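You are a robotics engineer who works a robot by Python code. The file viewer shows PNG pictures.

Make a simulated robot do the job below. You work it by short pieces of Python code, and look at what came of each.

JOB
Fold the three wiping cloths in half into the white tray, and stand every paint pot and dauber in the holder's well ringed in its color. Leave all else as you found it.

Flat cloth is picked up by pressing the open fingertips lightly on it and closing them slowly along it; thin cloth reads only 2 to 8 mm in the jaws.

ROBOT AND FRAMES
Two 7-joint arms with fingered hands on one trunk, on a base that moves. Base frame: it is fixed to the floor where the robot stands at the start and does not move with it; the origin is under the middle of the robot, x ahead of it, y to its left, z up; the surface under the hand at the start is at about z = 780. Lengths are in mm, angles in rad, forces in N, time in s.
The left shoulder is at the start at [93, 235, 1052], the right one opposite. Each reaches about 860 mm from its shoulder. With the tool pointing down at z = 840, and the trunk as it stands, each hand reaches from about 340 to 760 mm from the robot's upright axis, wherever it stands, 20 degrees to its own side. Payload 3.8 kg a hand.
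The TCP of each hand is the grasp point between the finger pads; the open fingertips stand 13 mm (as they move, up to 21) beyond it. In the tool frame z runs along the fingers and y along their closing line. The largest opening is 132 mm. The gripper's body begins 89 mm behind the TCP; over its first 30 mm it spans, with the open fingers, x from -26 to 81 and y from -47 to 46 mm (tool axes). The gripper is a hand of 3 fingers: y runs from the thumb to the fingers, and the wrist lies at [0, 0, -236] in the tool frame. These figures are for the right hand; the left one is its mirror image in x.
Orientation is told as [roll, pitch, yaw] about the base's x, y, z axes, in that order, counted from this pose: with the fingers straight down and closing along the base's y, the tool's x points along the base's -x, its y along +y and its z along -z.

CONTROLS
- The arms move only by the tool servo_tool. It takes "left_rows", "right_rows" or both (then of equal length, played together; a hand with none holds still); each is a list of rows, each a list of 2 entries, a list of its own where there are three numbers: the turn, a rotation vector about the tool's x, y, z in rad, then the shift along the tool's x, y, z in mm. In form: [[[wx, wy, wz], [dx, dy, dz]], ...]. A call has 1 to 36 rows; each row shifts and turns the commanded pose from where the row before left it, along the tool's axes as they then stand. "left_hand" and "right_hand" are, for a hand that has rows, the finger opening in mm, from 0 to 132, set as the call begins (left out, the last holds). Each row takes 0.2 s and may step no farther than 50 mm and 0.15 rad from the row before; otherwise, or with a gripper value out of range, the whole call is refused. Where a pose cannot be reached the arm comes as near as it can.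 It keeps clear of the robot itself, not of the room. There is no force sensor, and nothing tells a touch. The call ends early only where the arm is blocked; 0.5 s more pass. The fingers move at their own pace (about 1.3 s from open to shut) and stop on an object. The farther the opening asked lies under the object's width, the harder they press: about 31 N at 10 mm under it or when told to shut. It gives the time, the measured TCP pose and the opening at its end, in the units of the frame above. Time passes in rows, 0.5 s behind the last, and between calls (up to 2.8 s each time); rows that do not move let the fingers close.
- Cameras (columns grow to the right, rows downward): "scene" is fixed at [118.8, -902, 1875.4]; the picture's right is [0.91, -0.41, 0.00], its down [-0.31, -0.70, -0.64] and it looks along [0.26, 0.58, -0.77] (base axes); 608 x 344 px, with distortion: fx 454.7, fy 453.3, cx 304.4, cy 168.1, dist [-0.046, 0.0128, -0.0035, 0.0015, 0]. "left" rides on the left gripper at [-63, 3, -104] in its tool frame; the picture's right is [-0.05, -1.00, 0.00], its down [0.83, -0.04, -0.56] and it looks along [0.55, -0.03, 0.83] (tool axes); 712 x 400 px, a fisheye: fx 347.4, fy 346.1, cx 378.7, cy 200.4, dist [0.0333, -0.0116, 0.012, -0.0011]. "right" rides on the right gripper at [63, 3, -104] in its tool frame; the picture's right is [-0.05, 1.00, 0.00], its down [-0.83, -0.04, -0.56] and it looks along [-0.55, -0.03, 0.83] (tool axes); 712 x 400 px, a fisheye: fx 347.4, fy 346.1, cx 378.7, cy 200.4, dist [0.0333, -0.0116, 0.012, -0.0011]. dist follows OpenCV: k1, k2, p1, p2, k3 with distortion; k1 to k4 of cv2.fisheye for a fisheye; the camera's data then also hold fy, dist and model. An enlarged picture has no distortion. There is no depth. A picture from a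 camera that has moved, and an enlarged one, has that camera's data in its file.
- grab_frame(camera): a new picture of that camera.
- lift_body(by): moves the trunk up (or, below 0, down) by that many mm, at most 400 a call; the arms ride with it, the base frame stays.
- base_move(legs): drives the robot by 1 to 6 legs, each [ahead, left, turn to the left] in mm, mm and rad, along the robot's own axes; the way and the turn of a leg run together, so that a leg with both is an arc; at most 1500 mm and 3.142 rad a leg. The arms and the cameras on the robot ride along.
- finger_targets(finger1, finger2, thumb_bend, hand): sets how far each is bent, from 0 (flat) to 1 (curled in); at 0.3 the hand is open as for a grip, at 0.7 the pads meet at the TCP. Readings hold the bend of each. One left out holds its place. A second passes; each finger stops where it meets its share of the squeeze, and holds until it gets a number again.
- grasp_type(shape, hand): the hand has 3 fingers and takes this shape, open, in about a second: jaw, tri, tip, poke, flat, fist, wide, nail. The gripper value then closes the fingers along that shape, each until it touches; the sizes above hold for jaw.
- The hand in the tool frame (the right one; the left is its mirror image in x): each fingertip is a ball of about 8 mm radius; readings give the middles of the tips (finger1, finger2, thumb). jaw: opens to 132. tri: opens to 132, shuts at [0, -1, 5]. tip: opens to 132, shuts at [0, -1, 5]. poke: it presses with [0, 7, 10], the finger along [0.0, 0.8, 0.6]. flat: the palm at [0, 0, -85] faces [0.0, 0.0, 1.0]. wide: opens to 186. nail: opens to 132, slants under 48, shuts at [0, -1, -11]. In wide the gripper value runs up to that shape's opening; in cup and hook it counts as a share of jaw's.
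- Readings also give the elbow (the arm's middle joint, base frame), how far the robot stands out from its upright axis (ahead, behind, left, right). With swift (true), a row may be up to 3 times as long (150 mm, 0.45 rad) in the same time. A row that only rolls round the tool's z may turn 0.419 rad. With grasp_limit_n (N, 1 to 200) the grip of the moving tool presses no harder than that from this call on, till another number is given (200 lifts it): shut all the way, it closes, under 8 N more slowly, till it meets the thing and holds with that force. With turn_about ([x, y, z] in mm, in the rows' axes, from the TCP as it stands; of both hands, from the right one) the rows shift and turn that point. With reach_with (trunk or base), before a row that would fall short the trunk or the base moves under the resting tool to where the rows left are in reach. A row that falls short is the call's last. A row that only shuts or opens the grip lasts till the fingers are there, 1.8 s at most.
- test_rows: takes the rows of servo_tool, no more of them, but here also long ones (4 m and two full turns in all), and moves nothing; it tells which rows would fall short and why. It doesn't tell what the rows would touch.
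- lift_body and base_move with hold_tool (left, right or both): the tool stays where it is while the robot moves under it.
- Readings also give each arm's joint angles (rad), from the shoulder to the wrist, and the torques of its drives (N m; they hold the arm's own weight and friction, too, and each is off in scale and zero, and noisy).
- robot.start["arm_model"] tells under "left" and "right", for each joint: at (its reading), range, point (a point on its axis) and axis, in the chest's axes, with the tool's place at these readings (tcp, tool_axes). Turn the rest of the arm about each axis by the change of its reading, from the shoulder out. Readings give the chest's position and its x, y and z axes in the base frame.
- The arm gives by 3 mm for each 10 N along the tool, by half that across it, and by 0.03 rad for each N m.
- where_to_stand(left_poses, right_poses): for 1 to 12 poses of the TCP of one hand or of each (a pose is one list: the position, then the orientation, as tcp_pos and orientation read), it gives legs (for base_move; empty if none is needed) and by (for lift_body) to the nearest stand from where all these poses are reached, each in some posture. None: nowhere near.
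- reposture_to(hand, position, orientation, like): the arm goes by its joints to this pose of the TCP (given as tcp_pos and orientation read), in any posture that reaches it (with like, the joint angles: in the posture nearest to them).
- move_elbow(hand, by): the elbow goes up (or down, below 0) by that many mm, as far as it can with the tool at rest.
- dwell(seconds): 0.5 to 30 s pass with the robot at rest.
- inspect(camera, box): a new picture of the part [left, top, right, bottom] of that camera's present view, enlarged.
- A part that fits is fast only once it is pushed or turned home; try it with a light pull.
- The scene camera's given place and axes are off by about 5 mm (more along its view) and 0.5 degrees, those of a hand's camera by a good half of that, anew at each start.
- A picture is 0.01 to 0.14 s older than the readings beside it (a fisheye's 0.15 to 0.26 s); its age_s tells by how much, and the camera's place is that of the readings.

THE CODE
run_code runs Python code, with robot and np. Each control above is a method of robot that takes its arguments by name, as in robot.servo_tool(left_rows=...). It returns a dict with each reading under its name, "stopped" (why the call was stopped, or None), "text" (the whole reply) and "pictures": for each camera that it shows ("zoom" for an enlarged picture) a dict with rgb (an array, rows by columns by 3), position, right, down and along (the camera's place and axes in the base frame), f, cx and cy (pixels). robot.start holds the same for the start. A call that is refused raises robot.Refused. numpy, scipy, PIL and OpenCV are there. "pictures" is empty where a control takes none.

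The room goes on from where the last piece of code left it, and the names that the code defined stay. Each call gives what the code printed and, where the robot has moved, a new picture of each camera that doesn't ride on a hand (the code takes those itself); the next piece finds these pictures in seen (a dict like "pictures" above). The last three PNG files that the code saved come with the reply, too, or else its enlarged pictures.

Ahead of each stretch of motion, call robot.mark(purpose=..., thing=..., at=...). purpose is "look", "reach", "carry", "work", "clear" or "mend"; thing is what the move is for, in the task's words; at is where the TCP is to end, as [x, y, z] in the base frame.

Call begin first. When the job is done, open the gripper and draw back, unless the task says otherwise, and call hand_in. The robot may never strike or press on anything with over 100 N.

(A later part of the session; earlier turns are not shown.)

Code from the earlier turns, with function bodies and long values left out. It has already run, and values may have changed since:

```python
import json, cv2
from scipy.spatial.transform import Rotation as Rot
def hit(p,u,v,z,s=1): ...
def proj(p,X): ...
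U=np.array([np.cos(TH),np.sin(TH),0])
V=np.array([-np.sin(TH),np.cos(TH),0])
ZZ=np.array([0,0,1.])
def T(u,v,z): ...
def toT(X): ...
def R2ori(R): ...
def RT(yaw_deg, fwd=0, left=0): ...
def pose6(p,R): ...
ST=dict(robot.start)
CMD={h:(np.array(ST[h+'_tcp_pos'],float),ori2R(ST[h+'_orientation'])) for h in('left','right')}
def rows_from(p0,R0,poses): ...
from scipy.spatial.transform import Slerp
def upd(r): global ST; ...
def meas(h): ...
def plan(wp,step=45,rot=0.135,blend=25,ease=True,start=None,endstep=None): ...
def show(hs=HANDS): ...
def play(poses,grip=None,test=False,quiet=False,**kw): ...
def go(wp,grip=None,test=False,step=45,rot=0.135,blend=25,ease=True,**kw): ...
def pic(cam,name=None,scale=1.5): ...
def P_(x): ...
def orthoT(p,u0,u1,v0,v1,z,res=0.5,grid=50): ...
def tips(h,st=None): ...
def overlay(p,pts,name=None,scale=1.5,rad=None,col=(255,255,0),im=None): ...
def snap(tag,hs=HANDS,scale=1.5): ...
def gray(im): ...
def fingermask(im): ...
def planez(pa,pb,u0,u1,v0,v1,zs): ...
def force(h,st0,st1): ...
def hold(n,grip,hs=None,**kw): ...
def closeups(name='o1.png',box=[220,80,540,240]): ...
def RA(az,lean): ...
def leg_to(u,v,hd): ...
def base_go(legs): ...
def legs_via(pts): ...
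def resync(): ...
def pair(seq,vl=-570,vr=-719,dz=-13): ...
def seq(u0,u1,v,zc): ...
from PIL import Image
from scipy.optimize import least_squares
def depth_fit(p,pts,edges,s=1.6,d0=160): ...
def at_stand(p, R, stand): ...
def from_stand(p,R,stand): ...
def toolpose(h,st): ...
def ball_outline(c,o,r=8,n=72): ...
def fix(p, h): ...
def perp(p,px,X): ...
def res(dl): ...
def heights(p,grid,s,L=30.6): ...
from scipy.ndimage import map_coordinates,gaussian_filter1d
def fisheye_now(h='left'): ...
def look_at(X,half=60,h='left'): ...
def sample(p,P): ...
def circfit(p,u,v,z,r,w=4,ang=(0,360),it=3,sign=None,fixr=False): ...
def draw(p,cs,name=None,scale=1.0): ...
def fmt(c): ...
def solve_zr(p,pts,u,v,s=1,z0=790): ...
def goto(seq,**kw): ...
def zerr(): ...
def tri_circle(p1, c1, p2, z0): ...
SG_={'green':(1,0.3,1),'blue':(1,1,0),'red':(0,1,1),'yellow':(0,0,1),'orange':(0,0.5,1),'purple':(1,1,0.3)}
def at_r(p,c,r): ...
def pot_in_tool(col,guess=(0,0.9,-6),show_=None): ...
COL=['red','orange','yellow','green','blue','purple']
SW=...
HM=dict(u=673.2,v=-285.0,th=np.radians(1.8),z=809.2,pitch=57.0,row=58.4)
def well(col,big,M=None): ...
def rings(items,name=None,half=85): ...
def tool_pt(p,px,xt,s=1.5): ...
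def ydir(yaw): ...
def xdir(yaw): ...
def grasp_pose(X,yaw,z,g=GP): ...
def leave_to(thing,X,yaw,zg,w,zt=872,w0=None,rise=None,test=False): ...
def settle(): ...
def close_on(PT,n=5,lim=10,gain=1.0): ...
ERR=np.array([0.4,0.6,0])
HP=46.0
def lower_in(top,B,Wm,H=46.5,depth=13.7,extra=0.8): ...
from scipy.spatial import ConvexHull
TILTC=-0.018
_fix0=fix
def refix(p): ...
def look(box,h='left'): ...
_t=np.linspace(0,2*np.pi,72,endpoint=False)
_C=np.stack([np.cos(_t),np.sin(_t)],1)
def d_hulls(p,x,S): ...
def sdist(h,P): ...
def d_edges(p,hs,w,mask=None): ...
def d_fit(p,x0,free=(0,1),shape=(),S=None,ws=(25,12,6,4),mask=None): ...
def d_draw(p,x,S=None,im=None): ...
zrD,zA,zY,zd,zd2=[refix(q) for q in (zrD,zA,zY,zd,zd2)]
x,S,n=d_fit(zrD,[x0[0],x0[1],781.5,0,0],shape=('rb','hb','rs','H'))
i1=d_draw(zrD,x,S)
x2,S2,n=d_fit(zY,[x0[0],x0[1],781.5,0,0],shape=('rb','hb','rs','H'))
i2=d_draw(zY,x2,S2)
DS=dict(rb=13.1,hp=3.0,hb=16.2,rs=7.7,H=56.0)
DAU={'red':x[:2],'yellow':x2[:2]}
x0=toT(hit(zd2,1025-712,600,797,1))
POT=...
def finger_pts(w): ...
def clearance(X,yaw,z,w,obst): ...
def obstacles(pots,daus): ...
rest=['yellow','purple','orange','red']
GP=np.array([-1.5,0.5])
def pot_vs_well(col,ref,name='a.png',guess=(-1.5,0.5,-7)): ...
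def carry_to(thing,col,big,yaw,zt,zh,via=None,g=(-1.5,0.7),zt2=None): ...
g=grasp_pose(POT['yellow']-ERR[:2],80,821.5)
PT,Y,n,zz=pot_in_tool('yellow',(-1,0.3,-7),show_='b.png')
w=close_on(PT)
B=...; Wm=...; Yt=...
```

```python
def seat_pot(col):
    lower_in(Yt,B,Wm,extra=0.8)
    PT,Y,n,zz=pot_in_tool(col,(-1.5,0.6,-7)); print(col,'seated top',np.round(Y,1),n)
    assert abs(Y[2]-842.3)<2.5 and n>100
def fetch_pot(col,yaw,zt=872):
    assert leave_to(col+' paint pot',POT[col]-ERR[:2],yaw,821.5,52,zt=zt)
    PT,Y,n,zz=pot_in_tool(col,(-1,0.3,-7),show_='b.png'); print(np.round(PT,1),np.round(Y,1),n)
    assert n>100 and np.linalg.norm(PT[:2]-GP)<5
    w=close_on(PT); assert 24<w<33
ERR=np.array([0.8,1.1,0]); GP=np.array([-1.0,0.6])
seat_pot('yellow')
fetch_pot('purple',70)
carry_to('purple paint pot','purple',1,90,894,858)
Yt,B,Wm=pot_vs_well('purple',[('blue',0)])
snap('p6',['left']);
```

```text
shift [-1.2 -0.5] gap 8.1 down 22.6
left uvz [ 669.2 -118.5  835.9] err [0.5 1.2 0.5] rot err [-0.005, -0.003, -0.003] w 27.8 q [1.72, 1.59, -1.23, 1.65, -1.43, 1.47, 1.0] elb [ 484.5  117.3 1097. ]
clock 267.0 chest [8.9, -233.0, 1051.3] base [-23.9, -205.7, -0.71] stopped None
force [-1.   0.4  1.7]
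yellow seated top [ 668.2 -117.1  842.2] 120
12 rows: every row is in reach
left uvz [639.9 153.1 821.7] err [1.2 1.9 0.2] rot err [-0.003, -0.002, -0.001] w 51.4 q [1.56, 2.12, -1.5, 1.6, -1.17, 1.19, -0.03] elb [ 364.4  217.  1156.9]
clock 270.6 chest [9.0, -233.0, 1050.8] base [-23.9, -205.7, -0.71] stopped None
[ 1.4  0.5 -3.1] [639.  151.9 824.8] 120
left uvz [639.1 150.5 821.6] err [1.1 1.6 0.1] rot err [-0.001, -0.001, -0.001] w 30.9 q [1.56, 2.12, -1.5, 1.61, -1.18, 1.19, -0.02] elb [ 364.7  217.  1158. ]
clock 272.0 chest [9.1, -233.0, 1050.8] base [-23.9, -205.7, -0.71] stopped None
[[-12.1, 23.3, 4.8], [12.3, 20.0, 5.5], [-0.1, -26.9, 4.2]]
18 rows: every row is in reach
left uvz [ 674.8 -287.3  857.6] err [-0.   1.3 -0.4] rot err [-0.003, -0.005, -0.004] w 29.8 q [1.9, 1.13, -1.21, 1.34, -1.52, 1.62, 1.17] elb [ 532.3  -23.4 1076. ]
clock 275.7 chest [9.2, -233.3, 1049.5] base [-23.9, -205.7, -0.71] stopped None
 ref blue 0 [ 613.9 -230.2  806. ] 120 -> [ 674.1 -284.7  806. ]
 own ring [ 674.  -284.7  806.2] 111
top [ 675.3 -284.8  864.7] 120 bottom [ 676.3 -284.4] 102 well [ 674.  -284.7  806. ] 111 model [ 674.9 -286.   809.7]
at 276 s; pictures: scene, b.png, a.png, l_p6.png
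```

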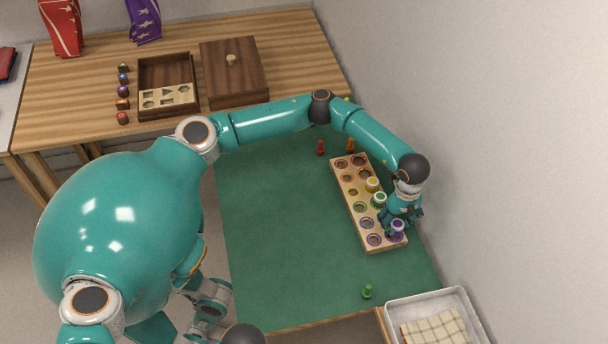

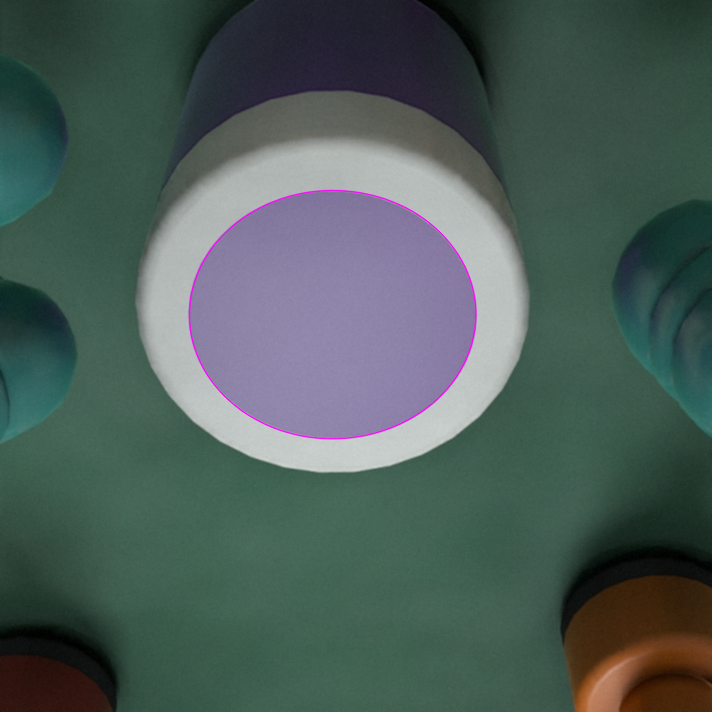

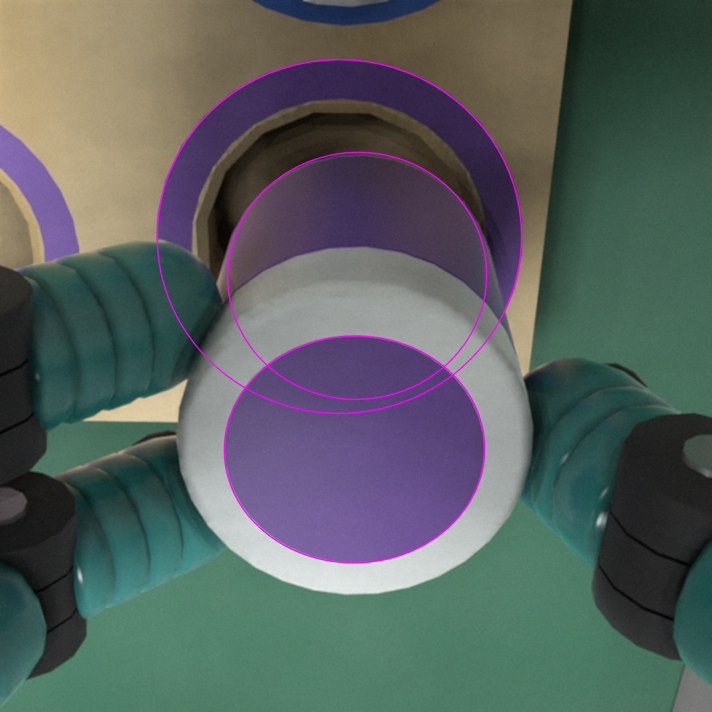

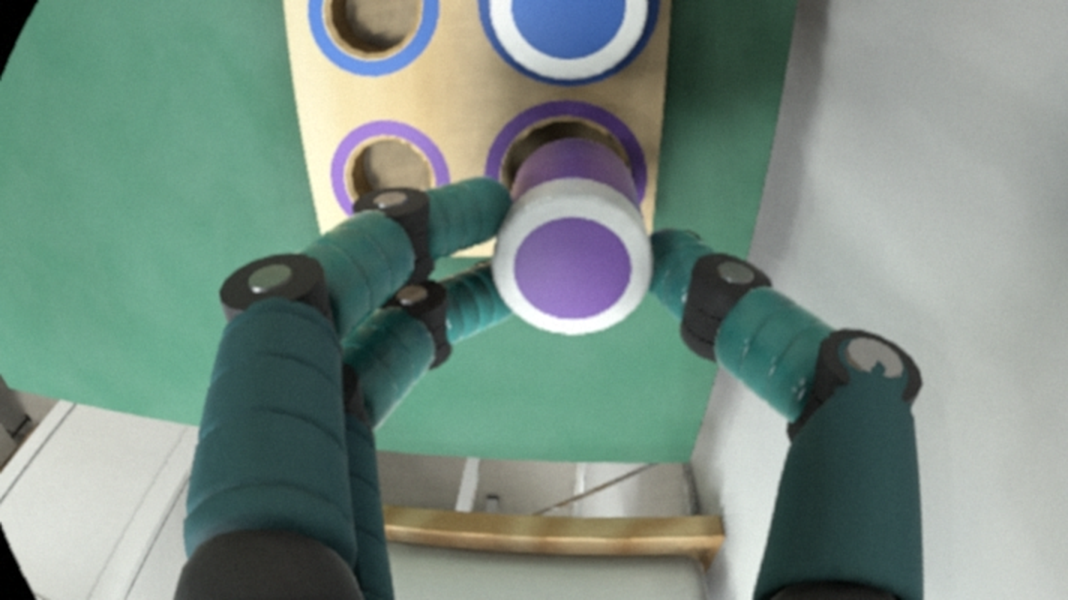

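```python
GP=np.array([0.0,0.8]); Wm[2]=808.5
def seat_pot(col):
    lower_in(Yt,B,Wm,extra=0.8)
    PT,Y,n,zz=pot_in_tool(col,(-1.5,0.6,-7)); print(col,'seated top',np.round(Y,1),n)
    assert 838<Y[2]<844.5 and n>100
seat_pot('purple')
fetch_pot('orange',145)
carry_to('orange paint pot','orange',1,90,892,858,g=(-0.5,0.8),via=[(T(680,10,890),RT(105))],zt2=876)
Yt,B,Wm=pot_vs_well('orange',[('red',1),('red',0)])
snap('p7',['left']);
```

```text
shift [-2.3 -0.3] gap 9.7 down 24.2
left uvz [ 672.7 -288.   835.4] err [0.2 0.8 1.6] rot err [-0.002, 0.002, -0.006] w 29.8 q [1.87, 1.12, -1.22, 1.35, -1.53, 1.59, 1.18] elb [ 533.4  -24.4 1065.2]
clock 277.2 chest [8.9, -233.2, 1049.6] base [-23.9, -205.7, -0.71] stopped None
force [0.2 0.  3.4]
purple seated top [ 673.4 -286.   842.1] 120
16 rows: every row is in reach
left uvz [712. 172. 821.] err [ 0.3  2.2 -0.5] rot err [-0.004, 0.001, -0.0] w 51.5 q [1.4, 1.9, -1.3, 1.18, -1.14, 1.31, 1.1] elb [ 420.6  188.7 1122. ]
clock 281.7 chest [9.1, -233.3, 1049.6] base [-23.9, -205.7, -0.71] stopped None
[-2.   0.5 -6.1] [710.  172.8 827.1] 120
left uvz [711.2 173.  820.7] err [ 1.   1.8 -0.8] rot err [-0.003, 0.0, -0.0] w 28.6 q [1.4, 1.9, -1.3, 1.18, -1.13, 1.31, 1.1] elb [ 419.9  188.7 1121.9]
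clock 283.2 chest [9.2, -233.2, 1049.5] base [-23.9, -205.7, -0.71] stopped None
[[-12.0, 21.9, 5.0], [11.8, 22.9, 5.3], [-0.5, -23.4, 3.4]]
13 rows: every row is in reach
left uvz [668.2 -61.7 857.8] err [ 0.4  0.9 -0.2] rot err [-0.005, 0.004, -0.008] w 27.8 q [1.68, 1.73, -1.19, 1.66, -1.37, 1.48, 0.88] elb [ 458.2  151.  1113.1]
clock 286.0 chest [9.1, -233.1, 1050.7] base [-23.9, -205.7, -0.71] stopped None
 ref red 1 [666.4  -6.  807.4] 120 -> [668.1 -62.3 807.4]
 ref red 0 [608.1  -7.4 807.2] 120 -> [668.3 -61.8 807.2]
 own ring [667.7 -62.2 807.6] 108
top [667.1 -62.5 864.6] 120 bottom [667.1 -61.2] 98 well [667.7 -62.3 807.3] 108 model [667.8 -60.9 809.7]
at 286 s; pictures: scene, b.png, a.png, l_p7.png
```

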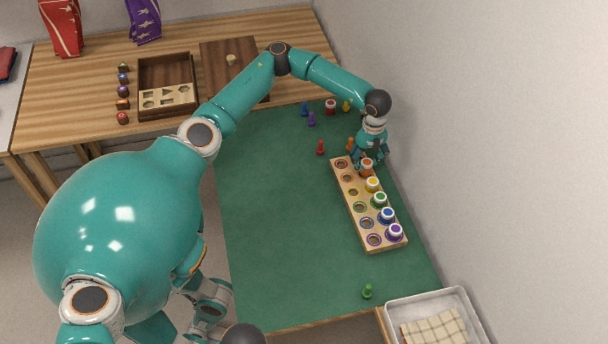

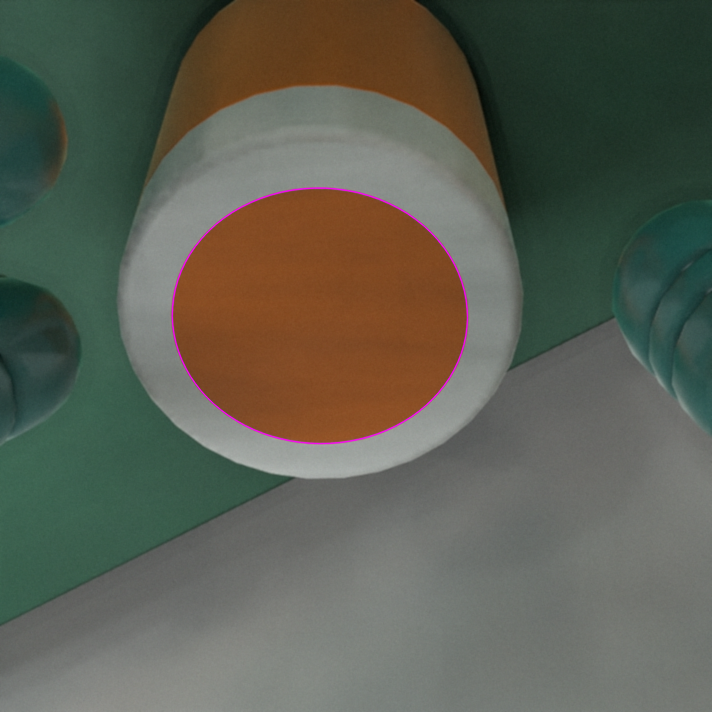

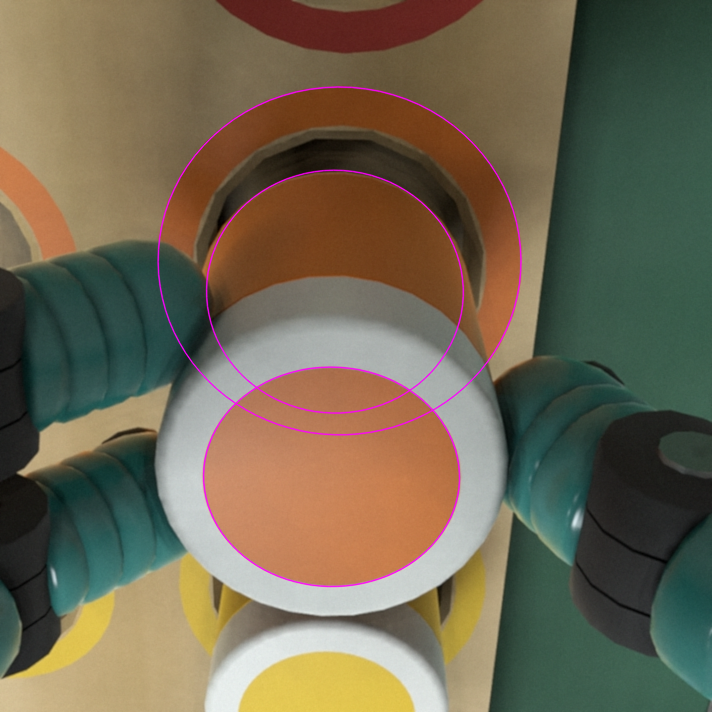

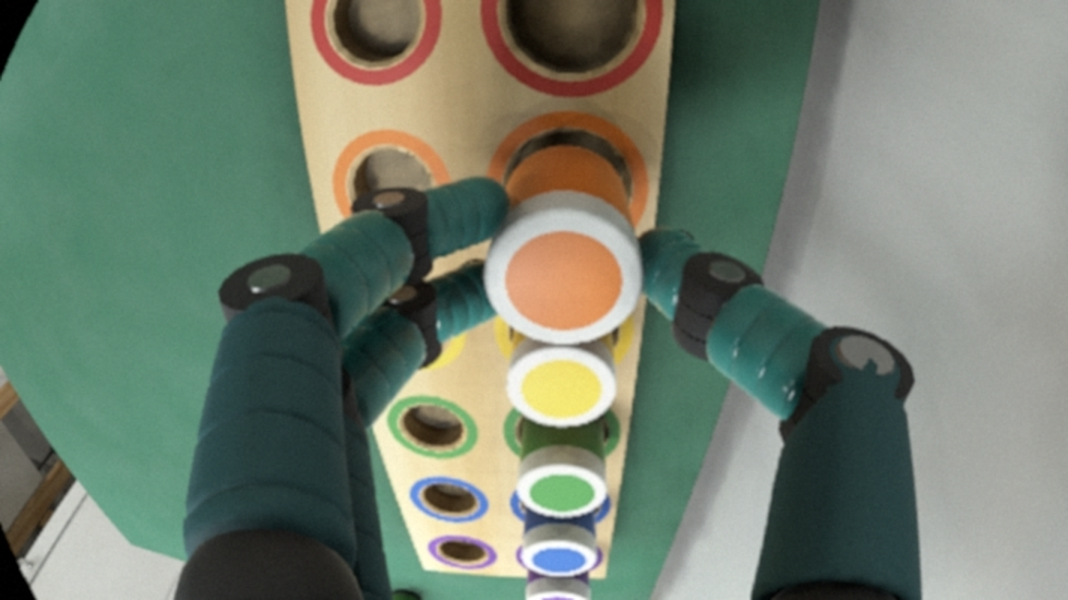

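```python
Wm[2]=809.2; GP=np.array([-0.3,0.8])
seat_pot('orange')
fetch_pot('red',52)
carry_to('red paint pot','red',1,90,892,858,g=(-0.3,0.8))
Yt,B,Wm=pot_vs_well('red',[])
snap('p8',['left']);
zO=look_at(T(659,71,805),70); Image.fromarray(zO['rgb']).save('b.png')
```

```text
shift [ 0.6 -1. ] gap 8.9 down 23.4
left uvz [668.5 -61.7 834.9] err [0.1 1.8 0.3] rot err [-0.004, 0.005, -0.005] w 27.8 q [1.64, 1.72, -1.21, 1.67, -1.38, 1.43, 0.88] elb [ 460.3  150.3 1107. ]
clock 287.1 chest [9.1, -233.1, 1050.7] base [-23.9, -205.7, -0.71] stopped None
force [ 0.3 -0.5  2. ]
orange seated top [667.4 -62.5 841.3] 120
13 rows: every row is in reach
left uvz [648.6 252.3 820.7] err [ 1.3  2.4 -0.8] rot err [0.0, 0.0, -0.0] w 50.6 q [1.51, 2.11, -1.62, 1.29, -1.0, 1.19, -0.7] elb [ 367.6  216.7 1154.1]
clock 291.2 chest [9.1, -233.1, 1050.7] base [-23.9, -205.7, -0.71] stopped None
[ 2.7 -0.8 -5.4] [647.6 249.7 826.1] 120
left uvz [647.5 249.2 820.6] err [ 0.7  2.6 -0.9] rot err [-0.001, -0.001, -0.0] w 27.5 q [1.51, 2.11, -1.61, 1.31, -1.01, 1.18, -0.69] elb [ 366.8  216.6 1154.9]
clock 292.7 chest [9.1, -233.1, 1050.7] base [-23.9, -205.7, -0.71] stopped None
[[-11.5, 24.1, 4.7], [11.9, 20.7, 5.3], [-0.1, -21.7, 4.1]]
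13 rows: every row is in reach
left uvz [666.4  -4.2 857.3] err [ 0.4  1.8 -0.7] rot err [-0.005, 0.003, -0.002] w 27.8 q [1.53, 1.86, -1.12, 1.66, -1.32, 1.44, 0.75] elb [ 430.8  177.5 1125. ]
clock 295.5 chest [9.1, -233.1, 1050.8] base [-23.9, -205.7, -0.71] stopped None
 own ring [666.2  -4.8 808.7] 108
top [665.   -1.7 864.8] 120 bottom [665.6  -1.1] 111 well [666.2  -4.8 808.7] 108 model [666.1  -4.6 809.7]
at 296 s; pictures: scene, a.png, l_p8.png, b.png
```

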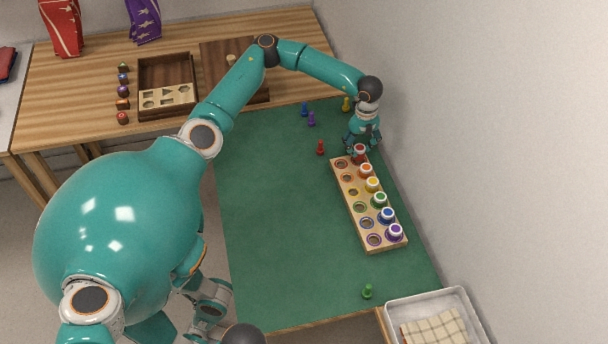

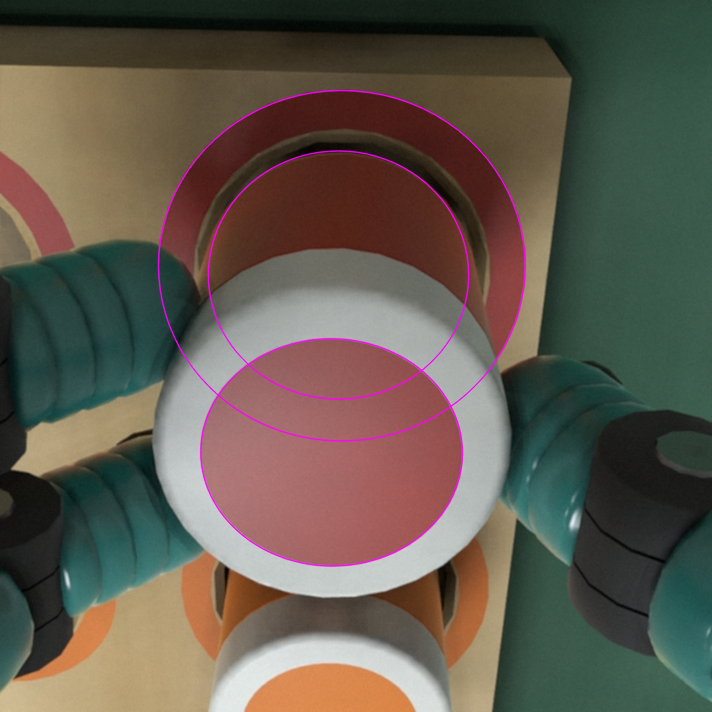

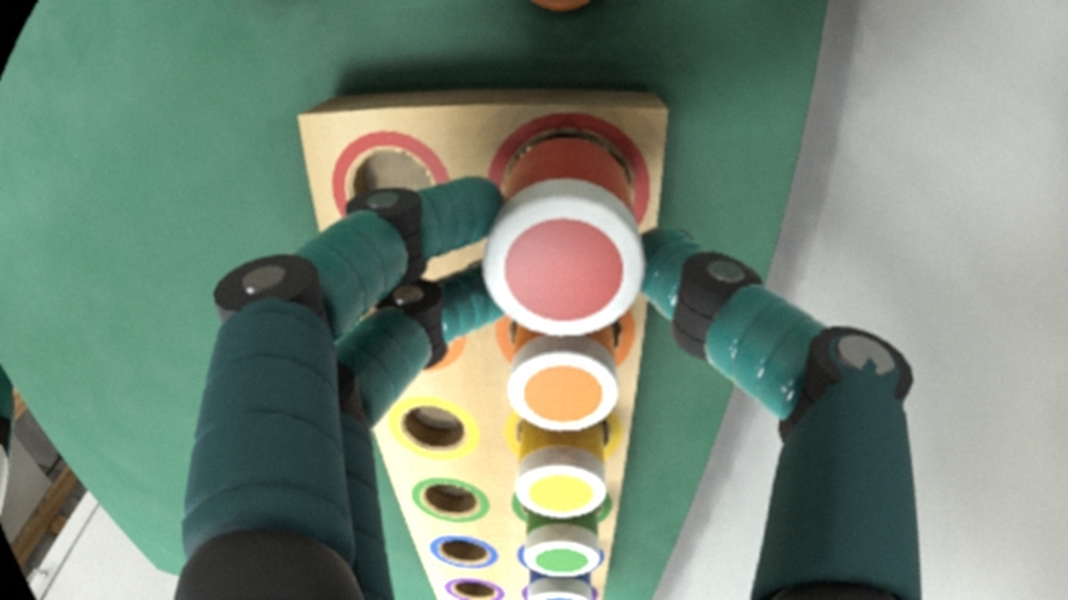

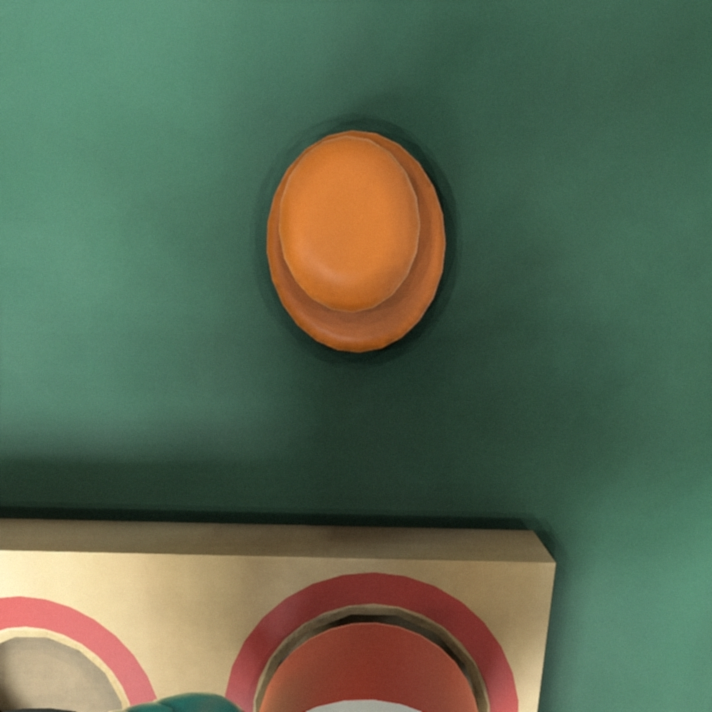

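```python
x0=toT(hit(zO,356,241,796,1)); cO=circfit(zO,x0[0],x0[1],796,13.1,3,sign=(-1,0,0)); print(fmt(cO)); DAU['orange']=np.array([cO['u'],cO['v']])
DAU['green']=np.array([550.5,-424.5])
ob={c+'P':(*well(c,1)[:2],18.5,842.5) for c in COL}; ob.update({c+'D':(*well(c,0)[:2],8,852) for c in ('red','yellow')})
print([(y,round(clearance(well('orange',0)[:2]-2.2*ydir(y)[:2],y,845,24,ob)[0],1)) for y in (50,60,70,80,90,100,110,120,130)])
Wm[2]=809.2
seat_pot('red')
GD=np.array([-0.3,2.2])
def finger_mask(p,w,grow=1.5):
    tp,R=toolpose('left',p['st']); Fp=finger_pts(w); m=np.zeros(p['rgb'].shape[:2],np.uint8); o=np.array(p['position'])
    for q in Fp:
        cv2.fillConvexPoly(m,np.round(proj(p,ball_outline(tp+R@q[:3],o,q[3]+grow,24))).astype(np.int32),1)
    return m
def width(): return ST[[k for k in ST if k.startswith('left') and ('open' in k or 'width' in k)][0]]
def dauber_seen(foot,free=(0,1),name=None,ws=(40,20,8,4),x0=None):
    z=look_at(T(foot[0],foot[1],foot[2]+22),85); m=finger_mask(z,width())
    x,_,n=d_fit(z,x0 if x0 is not None else [*foot,0,0],free=free,mask=m,ws=ws)
    if name: Image.fromarray(d_draw(z,x)).save(name)
    return x,n,z
def to_dauber(col,yaw,zt=880):
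    X=DAU[col]-ERR[:2]-(GD[1]-GP[1])*ydir(yaw)[:2]
    assert leave_to(col+' dauber',X,yaw,830.5,30,zt=zt) 
    upd(robot.dwell(seconds=0.5))
    x,n,z=dauber_seen([*DAU[col],781.5],name='b.png'); tp,R=toolpose('left',ST); PT=R.T@(T(x[0],x[1],825)-tp); print(col,'dauber',np.round(x,1),n,'in tool',np.round(PT,1))
    return PT,n
ERR=np.array([0.7,1.7,0])
def leave_to(thing,X,yaw,zg,w,zt=872,w0=None,rise=None,test=False):
    p=toT(CMD['left'][0]); R=CMD['left'][1]; g=grasp_pose(X,yaw,zg,GP); gq=toT(g[0])
    seq=[(T(p[0],p[1],rise or zt),R),(T(gq[0],gq[1],zt),g[1])]+([g] if zg<zt else [])
    P=plan({'left':seq},step=[28,46,24][:len(seq)],blend=18,rot=0.14); P={'left':[CMD['left']]+P['left']}
    if not play(P,test=True) or test: return False
    if w0 is not None and abs(w0-w)>3:   # let go with opening w0, take the new opening on the way
        k=next(i for i,(q,_) in enumerate(P['left']) if q[2]>p[2]+24)+1
        robot.mark(purpose='clear',thing=LAST,at=list(P['left'][k-1][0])); play({'left':P['left'][:k]},grip={'left':w0},grasp_limit_n=200,quiet=True); P={'left':P['left'][k:]}
    robot.mark(purpose='reach',thing=thing,at=list(g[0]))
    play(P,grip={'left':w},grasp_limit_n=200); return True
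LAST='red paint pot'
X=DAU['orange']-ERR[:2]-(GD[1]-GP[1])*ydir(90)[:2]
assert leave_to('orange dauber',X,90,830.5,40,zt=874)
upd(robot.dwell(seconds=0.5))
x,n,z=dauber_seen([*DAU['orange'],781.5],name='a.png'); tp,R=toolpose('left',ST); PT=R.T@(T(x[0],x[1],825)-tp); print(np.round(x,1),n,'in tool',np.round(PT,1))
```

```text
{'u': 660.5, 'v': 64.27, 'z': 796, 'r': 13.17, 'n': 120}
[(50, np.float64(12.7)), (60, np.float64(10.9)), (70, np.float64(7.5)), (80, np.float64(5.2)), (90, np.float64(4.2)), (100, np.float64(4.6)), (110, np.float64(6.5)), (120, np.float64(9.6)), (130, np.float64(13.5))]
shift [ 0.6 -3.7] gap 9.1 down 23.6
left uvz [667.4  -7.7 834.4] err [0.7 2.  0. ] rot err [-0.005, 0.001, -0.002] w 27.8 q [1.5, 1.83, -1.13, 1.67, -1.34, 1.38, 0.76] elb [ 435.3  175.3 1118.9]
clock 296.8 chest [9.1, -233.1, 1050.8] base [-23.9, -205.7, -0.71] stopped None
force [-1.3  0.4  1.6]
red seated top [665.9  -5.2 842. ] 120
8 rows: every row is in reach
left uvz [662.8  64.4 830. ] err [ 0.8  2.1 -0.5] rot err [-0.005, 0.001, -0.002] w 39.8 q [1.4, 1.97, -1.18, 1.63, -1.25, 1.28, 0.56] elb [ 403.9  195.8 1141. ]
clock 299.5 chest [9.0, -233.1, 1050.8] base [-23.9, -205.7, -0.71] stopped None
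[660.8  62.5 781.5   0.    0. ] (99, 210) in tool [2.  1.9 5.2]
at 300 s; pictures: scene, a.png
```

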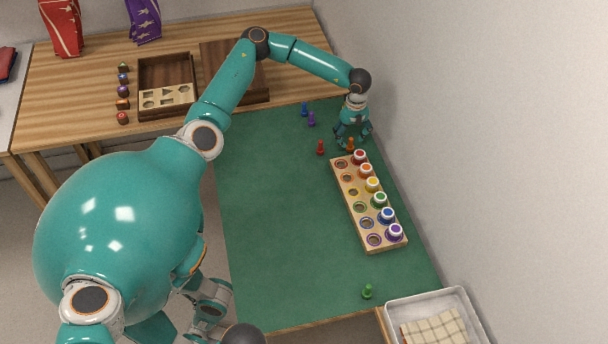

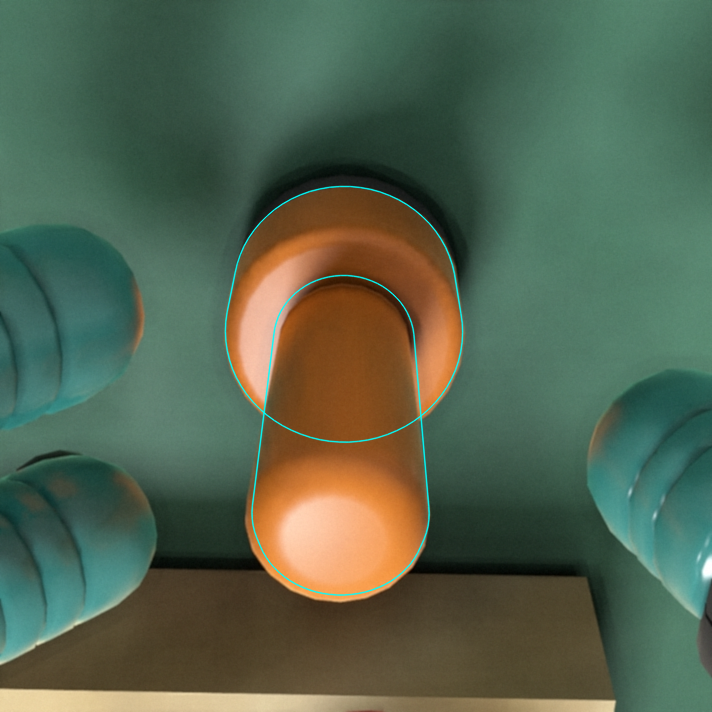

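```python
def d_hulls(p,x,S):
    u,v,z,tu,tv=x; out=[]; rt=S['rt']; H=S['H']
    for prof in ([(S['rb'],S['hp']),(S['rb'],S['hb']-1.5),(S['rb']-0.5,S['hb']-0.5),(S['rb']-1.5,S['hb'])],[(S['rs'],S['hb']),(rt,H-3),(rt-0.4,H-1.5),(rt-1.5,H-0.4),(rt-3,H)]):
        Q=np.vstack([np.c_[u+tu*h+r*_C[:,0],v+tv*h+r*_C[:,1],z+h-r*(tu*_C[:,0]+tv*_C[:,1])] for r,h in prof])
        uv=proj(p,Q[:,:1]*U+Q[:,1:2]*V+Q[:,2:]*ZZ); out.append(ConvexHull(uv))
    return out
DS=dict(rb=13.1,hp=3.0,hb=16.2,rs=7.1,rt=8.0,H=56.3)
xx,S,n=d_fit(z,x,free=(0,1),shape=('rb','hb','rs','rt','H'),ws=(8,5,4)); print(np.round(xx,2),{k:round(float(v),2) for k,v in S.items()},n)
DS=S
x5,_,n=d_fit(z,xx,free=(0,1,2,3,4),ws=(5,4)); print('all free',np.round(x5,3),n)
Image.fromarray(d_draw(z,xx)).save('b.png')
tp,R=toolpose('left',ST); PT=R.T@(T(xx[0],xx[1],825)-tp); print(np.round(PT,1))
```

```text
[660.7  62.5 781.5   0.    0. ] {'rb': 13.14, 'hp': 3.0, 'hb': 16.96, 'rs': 6.8, 'rt': 8.19, 'H': 56.47} (172, 216)
all free [661.   62.5 781.2  -0.   -0. ] (200, 218)
[2.  1.9 5.2]
at 300 s; pictures: b.png
```

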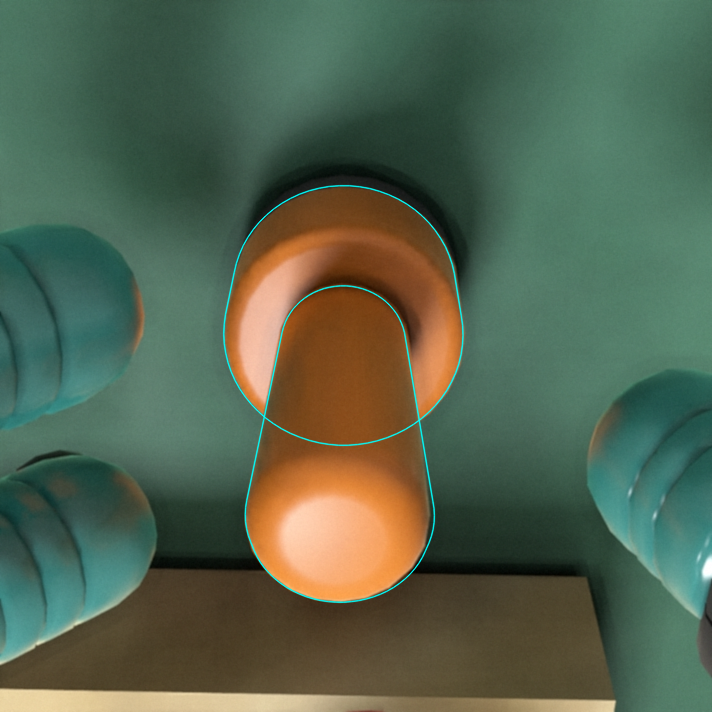

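```python
def close_d(PT,n):
    p,R=CMD['left']; d=PT[:2]-GD; q=p+R@np.array([d[0],d[1],0])
    play({'left':[(q,R)]*n},grip={'left':0},grasp_limit_n=10); print(np.round(ST['left_fingertips'],1).tolist()); return width()
def dauber_vs_well(col,name='a.png'):
    tp,R=toolpose('left',ST); foot=toT(tp+R@np.array([GD[0],GD[1],48.8]))
    x,n,z=dauber_seen(foot,free=(0,1,3,4),ws=(25,12,6,4))
    x5,_,n5=d_fit(z,x,free=(0,1,2,3,4),mask=finger_mask(z,width()),ws=(5,4))
    W=well(col,0); az=np.degrees(np.arctan2(*(toT(z['position'])-W)[[1,0]])); zq=look_at(T(*W),85)
    c0=circfit(zq,*W,21,4,sign=SW[col],it=4,ang=(az-105,az+105)); Yw=at_r(zq,c0,21)
    print('foot',np.round(x[:3],1),'lean deg',np.round(np.degrees(x[3:]),1),n,'| free z',np.round(x5[:3],1),np.round(np.degrees(x5[3:]),1),n5,'| well',np.round(Yw,1),c0['n'],'model',np.round(W,1))
    im=d_draw(z,x); z2=dict(z); z2['rgb']=im; draw(z2,[c0],name)
    return x,Yw
w=close_d(PT,7)
assert 4<w<14
carry_to('orange dauber','orange',0,70,876,866,g=GD,via=[(T(618,15,878),RT(78))])
upd(robot.dwell(seconds=0.5))
xd,Wm=dauber_vs_well('orange')
snap('d1',['left']);
```

```text
left uvz [662.9  62.  830.3] err [ 0.6  2.1 -0.2] rot err [-0.005, 0.001, -0.002] w 3.4 q [1.4, 1.97, -1.18, 1.64, -1.25, 1.29, 0.57] elb [ 405.1  195.2 1139.9]
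clock 301.8 chest [9.1, -233.1, 1050.8] base [-23.9, -205.7, -0.71] stopped None
[[-12.5, 14.0, 6.2], [12.2, 5.2, 4.2], [-0.8, -9.9, 4.6]]
Traceback (most recent call last):
  File "code162", line 14, in <module>
    assert 4<w<14
           ^^^^^^
AssertionError
at 302 s; pictures: scene
```

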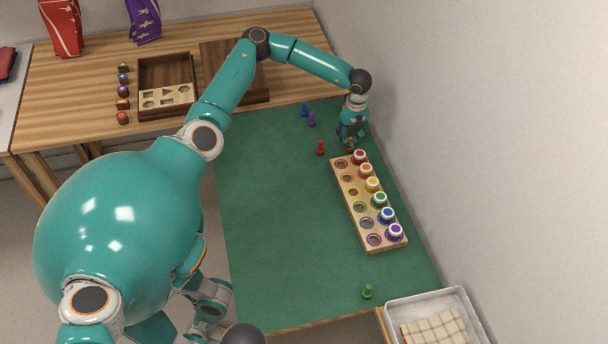

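```python
upd(robot.dwell(seconds=0.5)); print(width(),np.round(ST['left_fingertips'],1).tolist())
x,n,z=dauber_seen([661,62.5,781.5],free=(0,1,3,4),name='a.png',ws=(25,12,6,4)); print(np.round(x[:3],1),np.round(np.degrees(x[3:]),1),n)
tp,R=toolpose('left',ST); print(np.round(R.T@(T(x[0]+x[3]*44,x[1]+x[4]*44,825.5)-tp),1))
```

```text
2.6 [[-12.6, 15.5, 5.2], [12.0, 2.6, 4.4], [-0.3, -9.2, 4.3]]
[661.4  61.3 781.5] [-3.2 -2.1] (66, 71)
[2.3 4.  4.7]
at 302 s; pictures: scene, a.png
```

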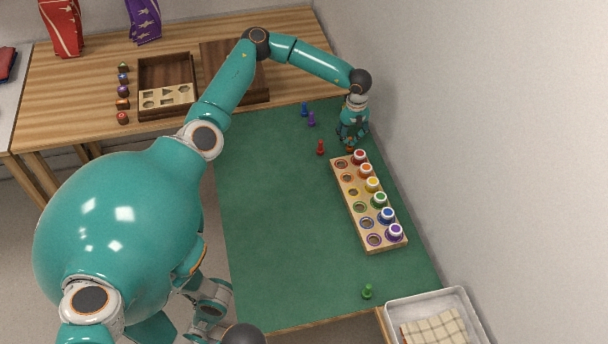

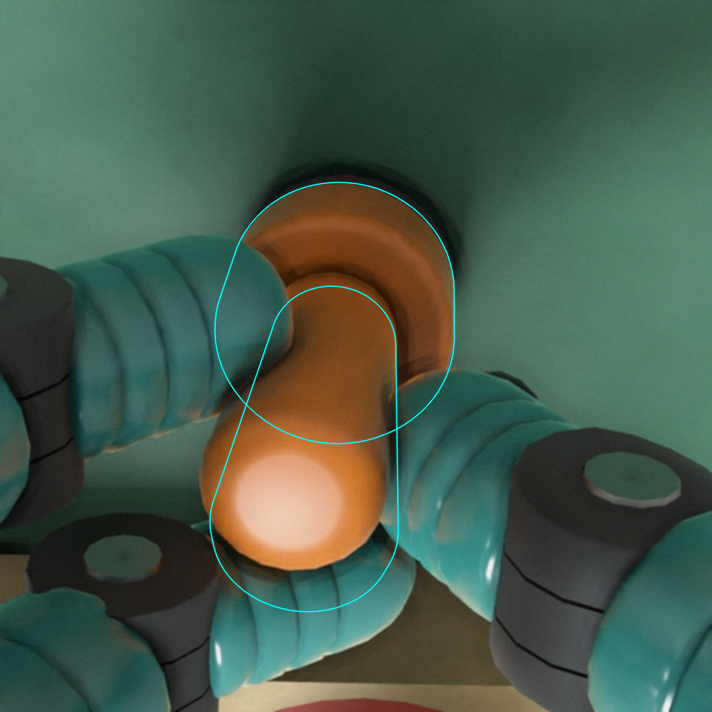

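```python
def finger_mask(p,w=None,grow=1.0):
    st=p['st']; tp,R=toolpose('left',st); ft=np.array(st['left_fingertips']); m=np.zeros(p['rgb'].shape[:2],np.uint8); o=np.array(p['position'])
    for k,off in ((0,(0,19,-13)),(2,(0,-11,-16))):
        for t in np.linspace(0,1.6,9):
            cv2.fillConvexPoly(m,np.round(proj(p,ball_outline(tp+R@(ft[k]+t*np.array(off)),o,8+t+grow,24))).astype(np.int32),1)
    # the stem's head stands above the fingertips
    return m
def d_edges(p,hs,w,mask=None):
    im=cv2.GaussianBlur(p['rgb'],(0,0),1.2).astype(np.float32)+12; L=np.log(im); F=np.dstack([L[...,0]-L[...,1],L[...,2]-L[...,1],0.35*L.mean(2)])
    pts=[];ids=[]
    for k,h in enumerate(hs):
        Vv=h.points[h.vertices]; Vv=np.vstack([Vv,Vv[:1]]); s=np.r_[0,np.cumsum(np.linalg.norm(np.diff(Vv,axis=0),axis=1))]
        ss=np.arange(0,s[-1],5.); P=np.c_[np.interp(ss,s,Vv[:,0]),np.interp(ss,s,Vv[:,1])]
        P=P[sdist(hs[1-k],P)>4]; P=P[(P>w+2).all(1)&(P<im.shape[0]-w-3).all(1)]
        if mask is not None and len(P):
            keep=mask[P[:,1].astype(int),P[:,0].astype(int)]==0
            if k==1: keep|=P[:,1]>h.points[-72:,1].mean()-45
            P=P[keep]
        if not len(P): continue
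        N=h.equations[(P@h.equations[:,:2].T+h.equations[:,2]).argmax(1),:2]; t=np.arange(-w,w+.1,.5); Q=P[:,None]+N[:,None]*t[None,:,None]
        S=np.stack([map_coordinates(F[...,c],[Q[...,1],Q[...,0]],order=1) for c in range(3)],-1); g=np.linalg.norm(gaussian_filter1d(S,2,axis=1,order=1),axis=2)
        j=g.argmax(1); ok=(j>1)&(j<len(t)-2)&(g.max(1)>0.008); pts.append(Q[np.arange(len(P)),j][ok]); ids+= [k]*ok.sum()
    return np.vstack(pts),np.array(ids)
x,n,z=dauber_seen([661,62.5,781.5],free=(0,1,3,4),name='a.png',ws=(45,25,12,6,4)); print(np.round(x[:3],1),np.round(np.degrees(x[3:]),1),n)
tp,R=toolpose('left',ST); print(np.round(R.T@(T(x[0]+x[3]*44,x[1]+x[4]*44,825.5)-tp),1))
```

```text
[661.6  60.6 781.5] [-4.5  3.5] (120, 149)
[-1.3  4.8  4.7]
at 302 s; pictures: a.png
```

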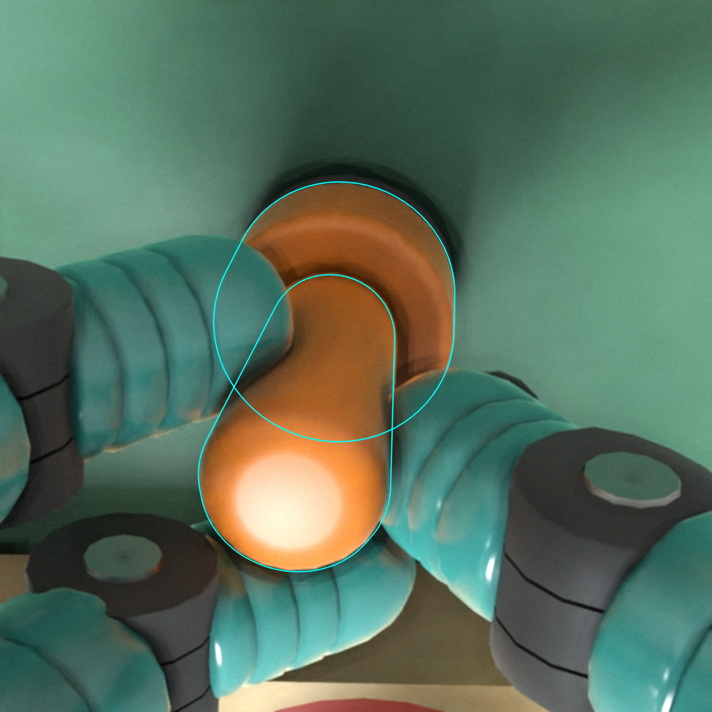

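```python
def held_from(x):
    tp,R=toolpose('left',ST); a=T(x[3],x[4],1); a/=np.linalg.norm(a); return R.T@(T(*x[:3])-tp),R.T@a
def upright(R,a_t):
    a=R@a_t; ax=np.cross(a,ZZ); s=np.linalg.norm(ax); return (Rot.from_rotvec(ax/s*np.arcsin(s)).as_matrix() if s>1e-6 else np.eye(3))@R
def carry_d(col,yaw,f_t,a_t,zt,via=None,gap=8):
    p=toT(CMD['left'][0]); R=CMD['left'][1]; W=well(col,0); Rh=upright(RT(yaw),a_t); ph=T(W[0],W[1],W[2]+gap)-Rh@f_t-T(*ERR); hq=toT(ph)
    seq=[(T(p[0],p[1],zt),R)]+[(T(*q),Slerp([0,1],Rot.from_matrix([R,Rh]))(s).as_matrix()) for q,s in (via or [])]+[(T(hq[0],hq[1],max(zt,hq[2]+8)),Rh),(ph,Rh)]
    P=plan({'left':seq},step=[28]+[44]*(len(seq)-2)+[18],blend=18,rot=0.14)
    assert play(P,test=True)
    robot.mark(purpose='carry',thing=col+' dauber',at=list(ph-(gap+14)*ZZ)); play(P); upd(robot.dwell(seconds=0.5))
def dauber_vs_well(col,f_t,a_t,name='a.png'):
    tp,R=toolpose('left',ST); foot=toT(tp+R@f_t); a=toT(R@a_t*1000)/1000
    x,n,z=dauber_seen(foot,free=(0,1,3,4),ws=(40,22,12,6,4),x0=[*foot,a[0]/a[2],a[1]/a[2]])
    x5,_,n5=d_fit(z,x,free=(0,1,2,3,4),mask=finger_mask(z),ws=(5,4))
    W=well(col,0); az=np.degrees(np.arctan2(*(toT(z['position'])-W)[[1,0]])); zq=look_at(T(*W),85)
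    c0=circfit(zq,*W,21,4,sign=SW[col],it=4,ang=(az-100,az+100)); Yw=at_r(zq,c0,21)
    cf=circfit(zq,Yw[0],Yw[1],W[2],21,2,sign=SW[col],fixr=True,ang=(az-100,az+100))
    print('foot',np.round(x[:3],1),'lean deg',np.round(np.degrees(x[3:]),1),n,'| free z',np.round(x5[:3],1),np.round(np.degrees(x5[3:]),1),n5,'\nwell',np.round(Yw,1),c0['n'],'fixed z',round(cf['u'],1),round(cf['v'],1),cf['n'],'model',np.round(W,1))
    z2=dict(z); z2['rgb']=d_draw(z,x); draw(z2,[c0],name)
    return x,np.array([(Yw[0]+cf['u'])/2,(Yw[1]+cf['v'])/2,W[2]])
f_t,a_t=held_from(x); print(np.round(f_t,1),np.round(a_t,3))
carry_d('orange',70,f_t,a_t,876,via=[((618,15,878),0.6)])
print(width(),np.round(ST['left_fingertips'],1).tolist())
xd,Wm=dauber_vs_well('orange',f_t,a_t)
snap('d1',['left']);
```

```text
[ 1.2  1.3 48.7] [-0.1  0.1 -1. ]
8 rows: every row is in reach
left uvz [612.9 -65.7 866.1] err [-0.1  2.  -0. ] rot err [0.003, 0.001, -0.004] w 2.1 q [1.66, 1.76, -1.13, 1.85, -1.36, 1.6, 0.69] elb [ 451.8  158.  1117.2]
clock 304.2 chest [9.1, -233.0, 1050.0] base [-23.9, -205.7, -0.71] stopped None
2.1 [[-12.6, 15.5, 5.2], [12.0, 2.6, 4.4], [-0.3, -9.2, 4.3]]
foot [608.5 -62.4 817.6] lean deg [-0.2 -0.8] (115, 151) | free z [608.4 -62.7 816. ] [-0.7 -1.4] (120, 150) 
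well [609.6 -63.6 809.3] 117 fixed z 609.6 -63.5 116 model [609.5 -62.7 809.7]
at 305 s; pictures: scene, a.png, l_d1.png
```

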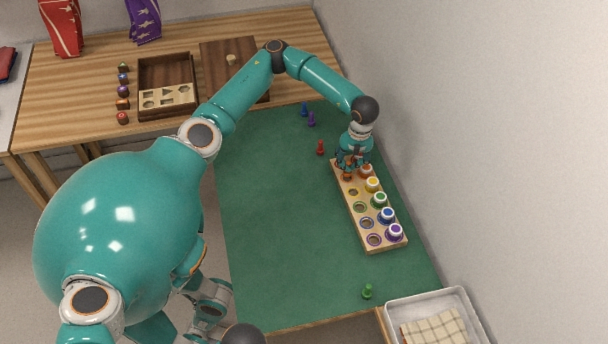

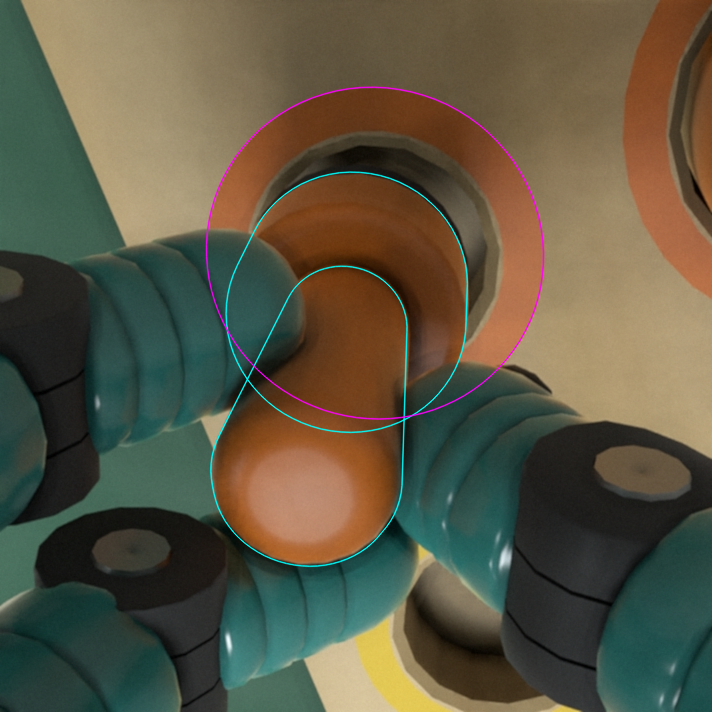

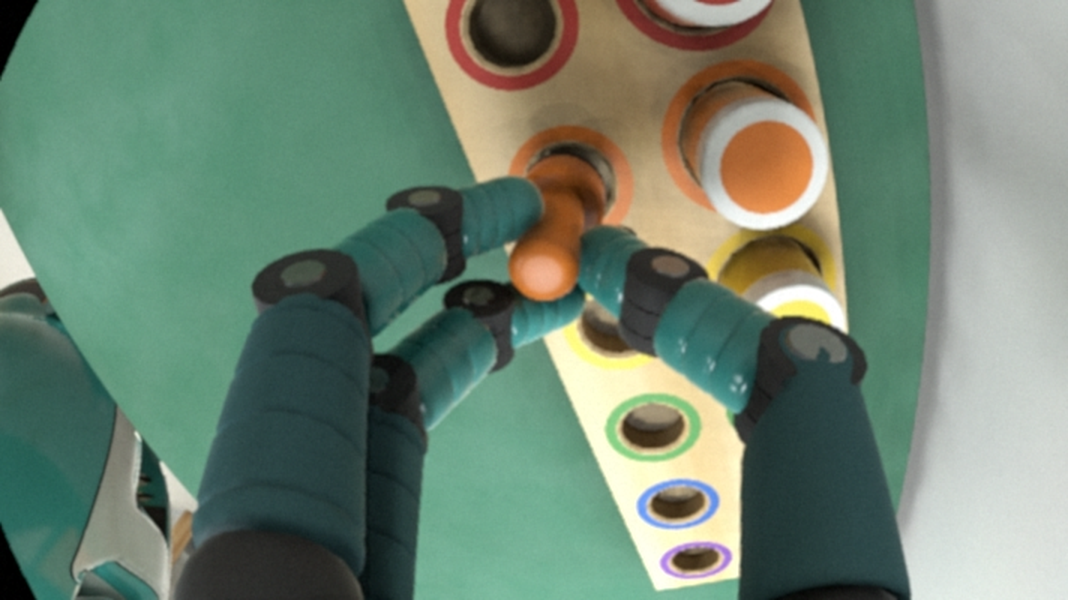

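```python
def seat_d(col,xd,Wm,name='a.png'):
    f_t,a_t=held_from(xd); st0=dict(ST); p0,R0=CMD['left']; tp,R=toolpose('left',ST)
    M=upright(R,a_t)@R.T if np.hypot(*xd[3:])>0.03 else np.eye(3)
    foot=T(*xd[:3]); gap=xd[2]-Wm[2]; assert 3<gap<16 and np.linalg.norm(xd[:2]-Wm[:2])<7
    pose=lambda dz:(p0+(T(Wm[0],Wm[1],Wm[2]+dz)-M@(foot-tp))-tp,M@R0)
    goto([pose(3.5),pose(-14.3)],step=[7,9],blend=0); print('force',force('left',st0,ST)[0])
    tp,R=toolpose('left',ST); foot=toT(tp+R@f_t); a=toT(R@a_t*1000)/1000
    x,n,z=dauber_seen(foot,free=(0,1,2),ws=(12,6,4),x0=[*foot,a[0]/a[2],a[1]/a[2]],name=name); print('foot by hand',np.round(foot,1),'seen',np.round(x[:3],1),n)
    return foot,x
foot,x=seat_d('orange',xd,Wm)
```

```text
left uvz [614.2 -67.2 843.7] err [ 0.1  1.6 -0.3] rot err [0.001, 0.002, -0.004] w 2.2 q [1.62, 1.74, -1.14, 1.85, -1.39, 1.54, 0.7] elb [ 455.5  155.5 1111.2]
clock 306.0 chest [9.1, -233.1, 1050.0] base [-23.9, -205.7, -0.71] stopped None
force [0.2 0.5 0.1]
foot by hand [609.8 -63.8 795.3] seen [610.6 -63.4 796.3] (91, 150)
at 306 s; pictures: scene, a.png
```

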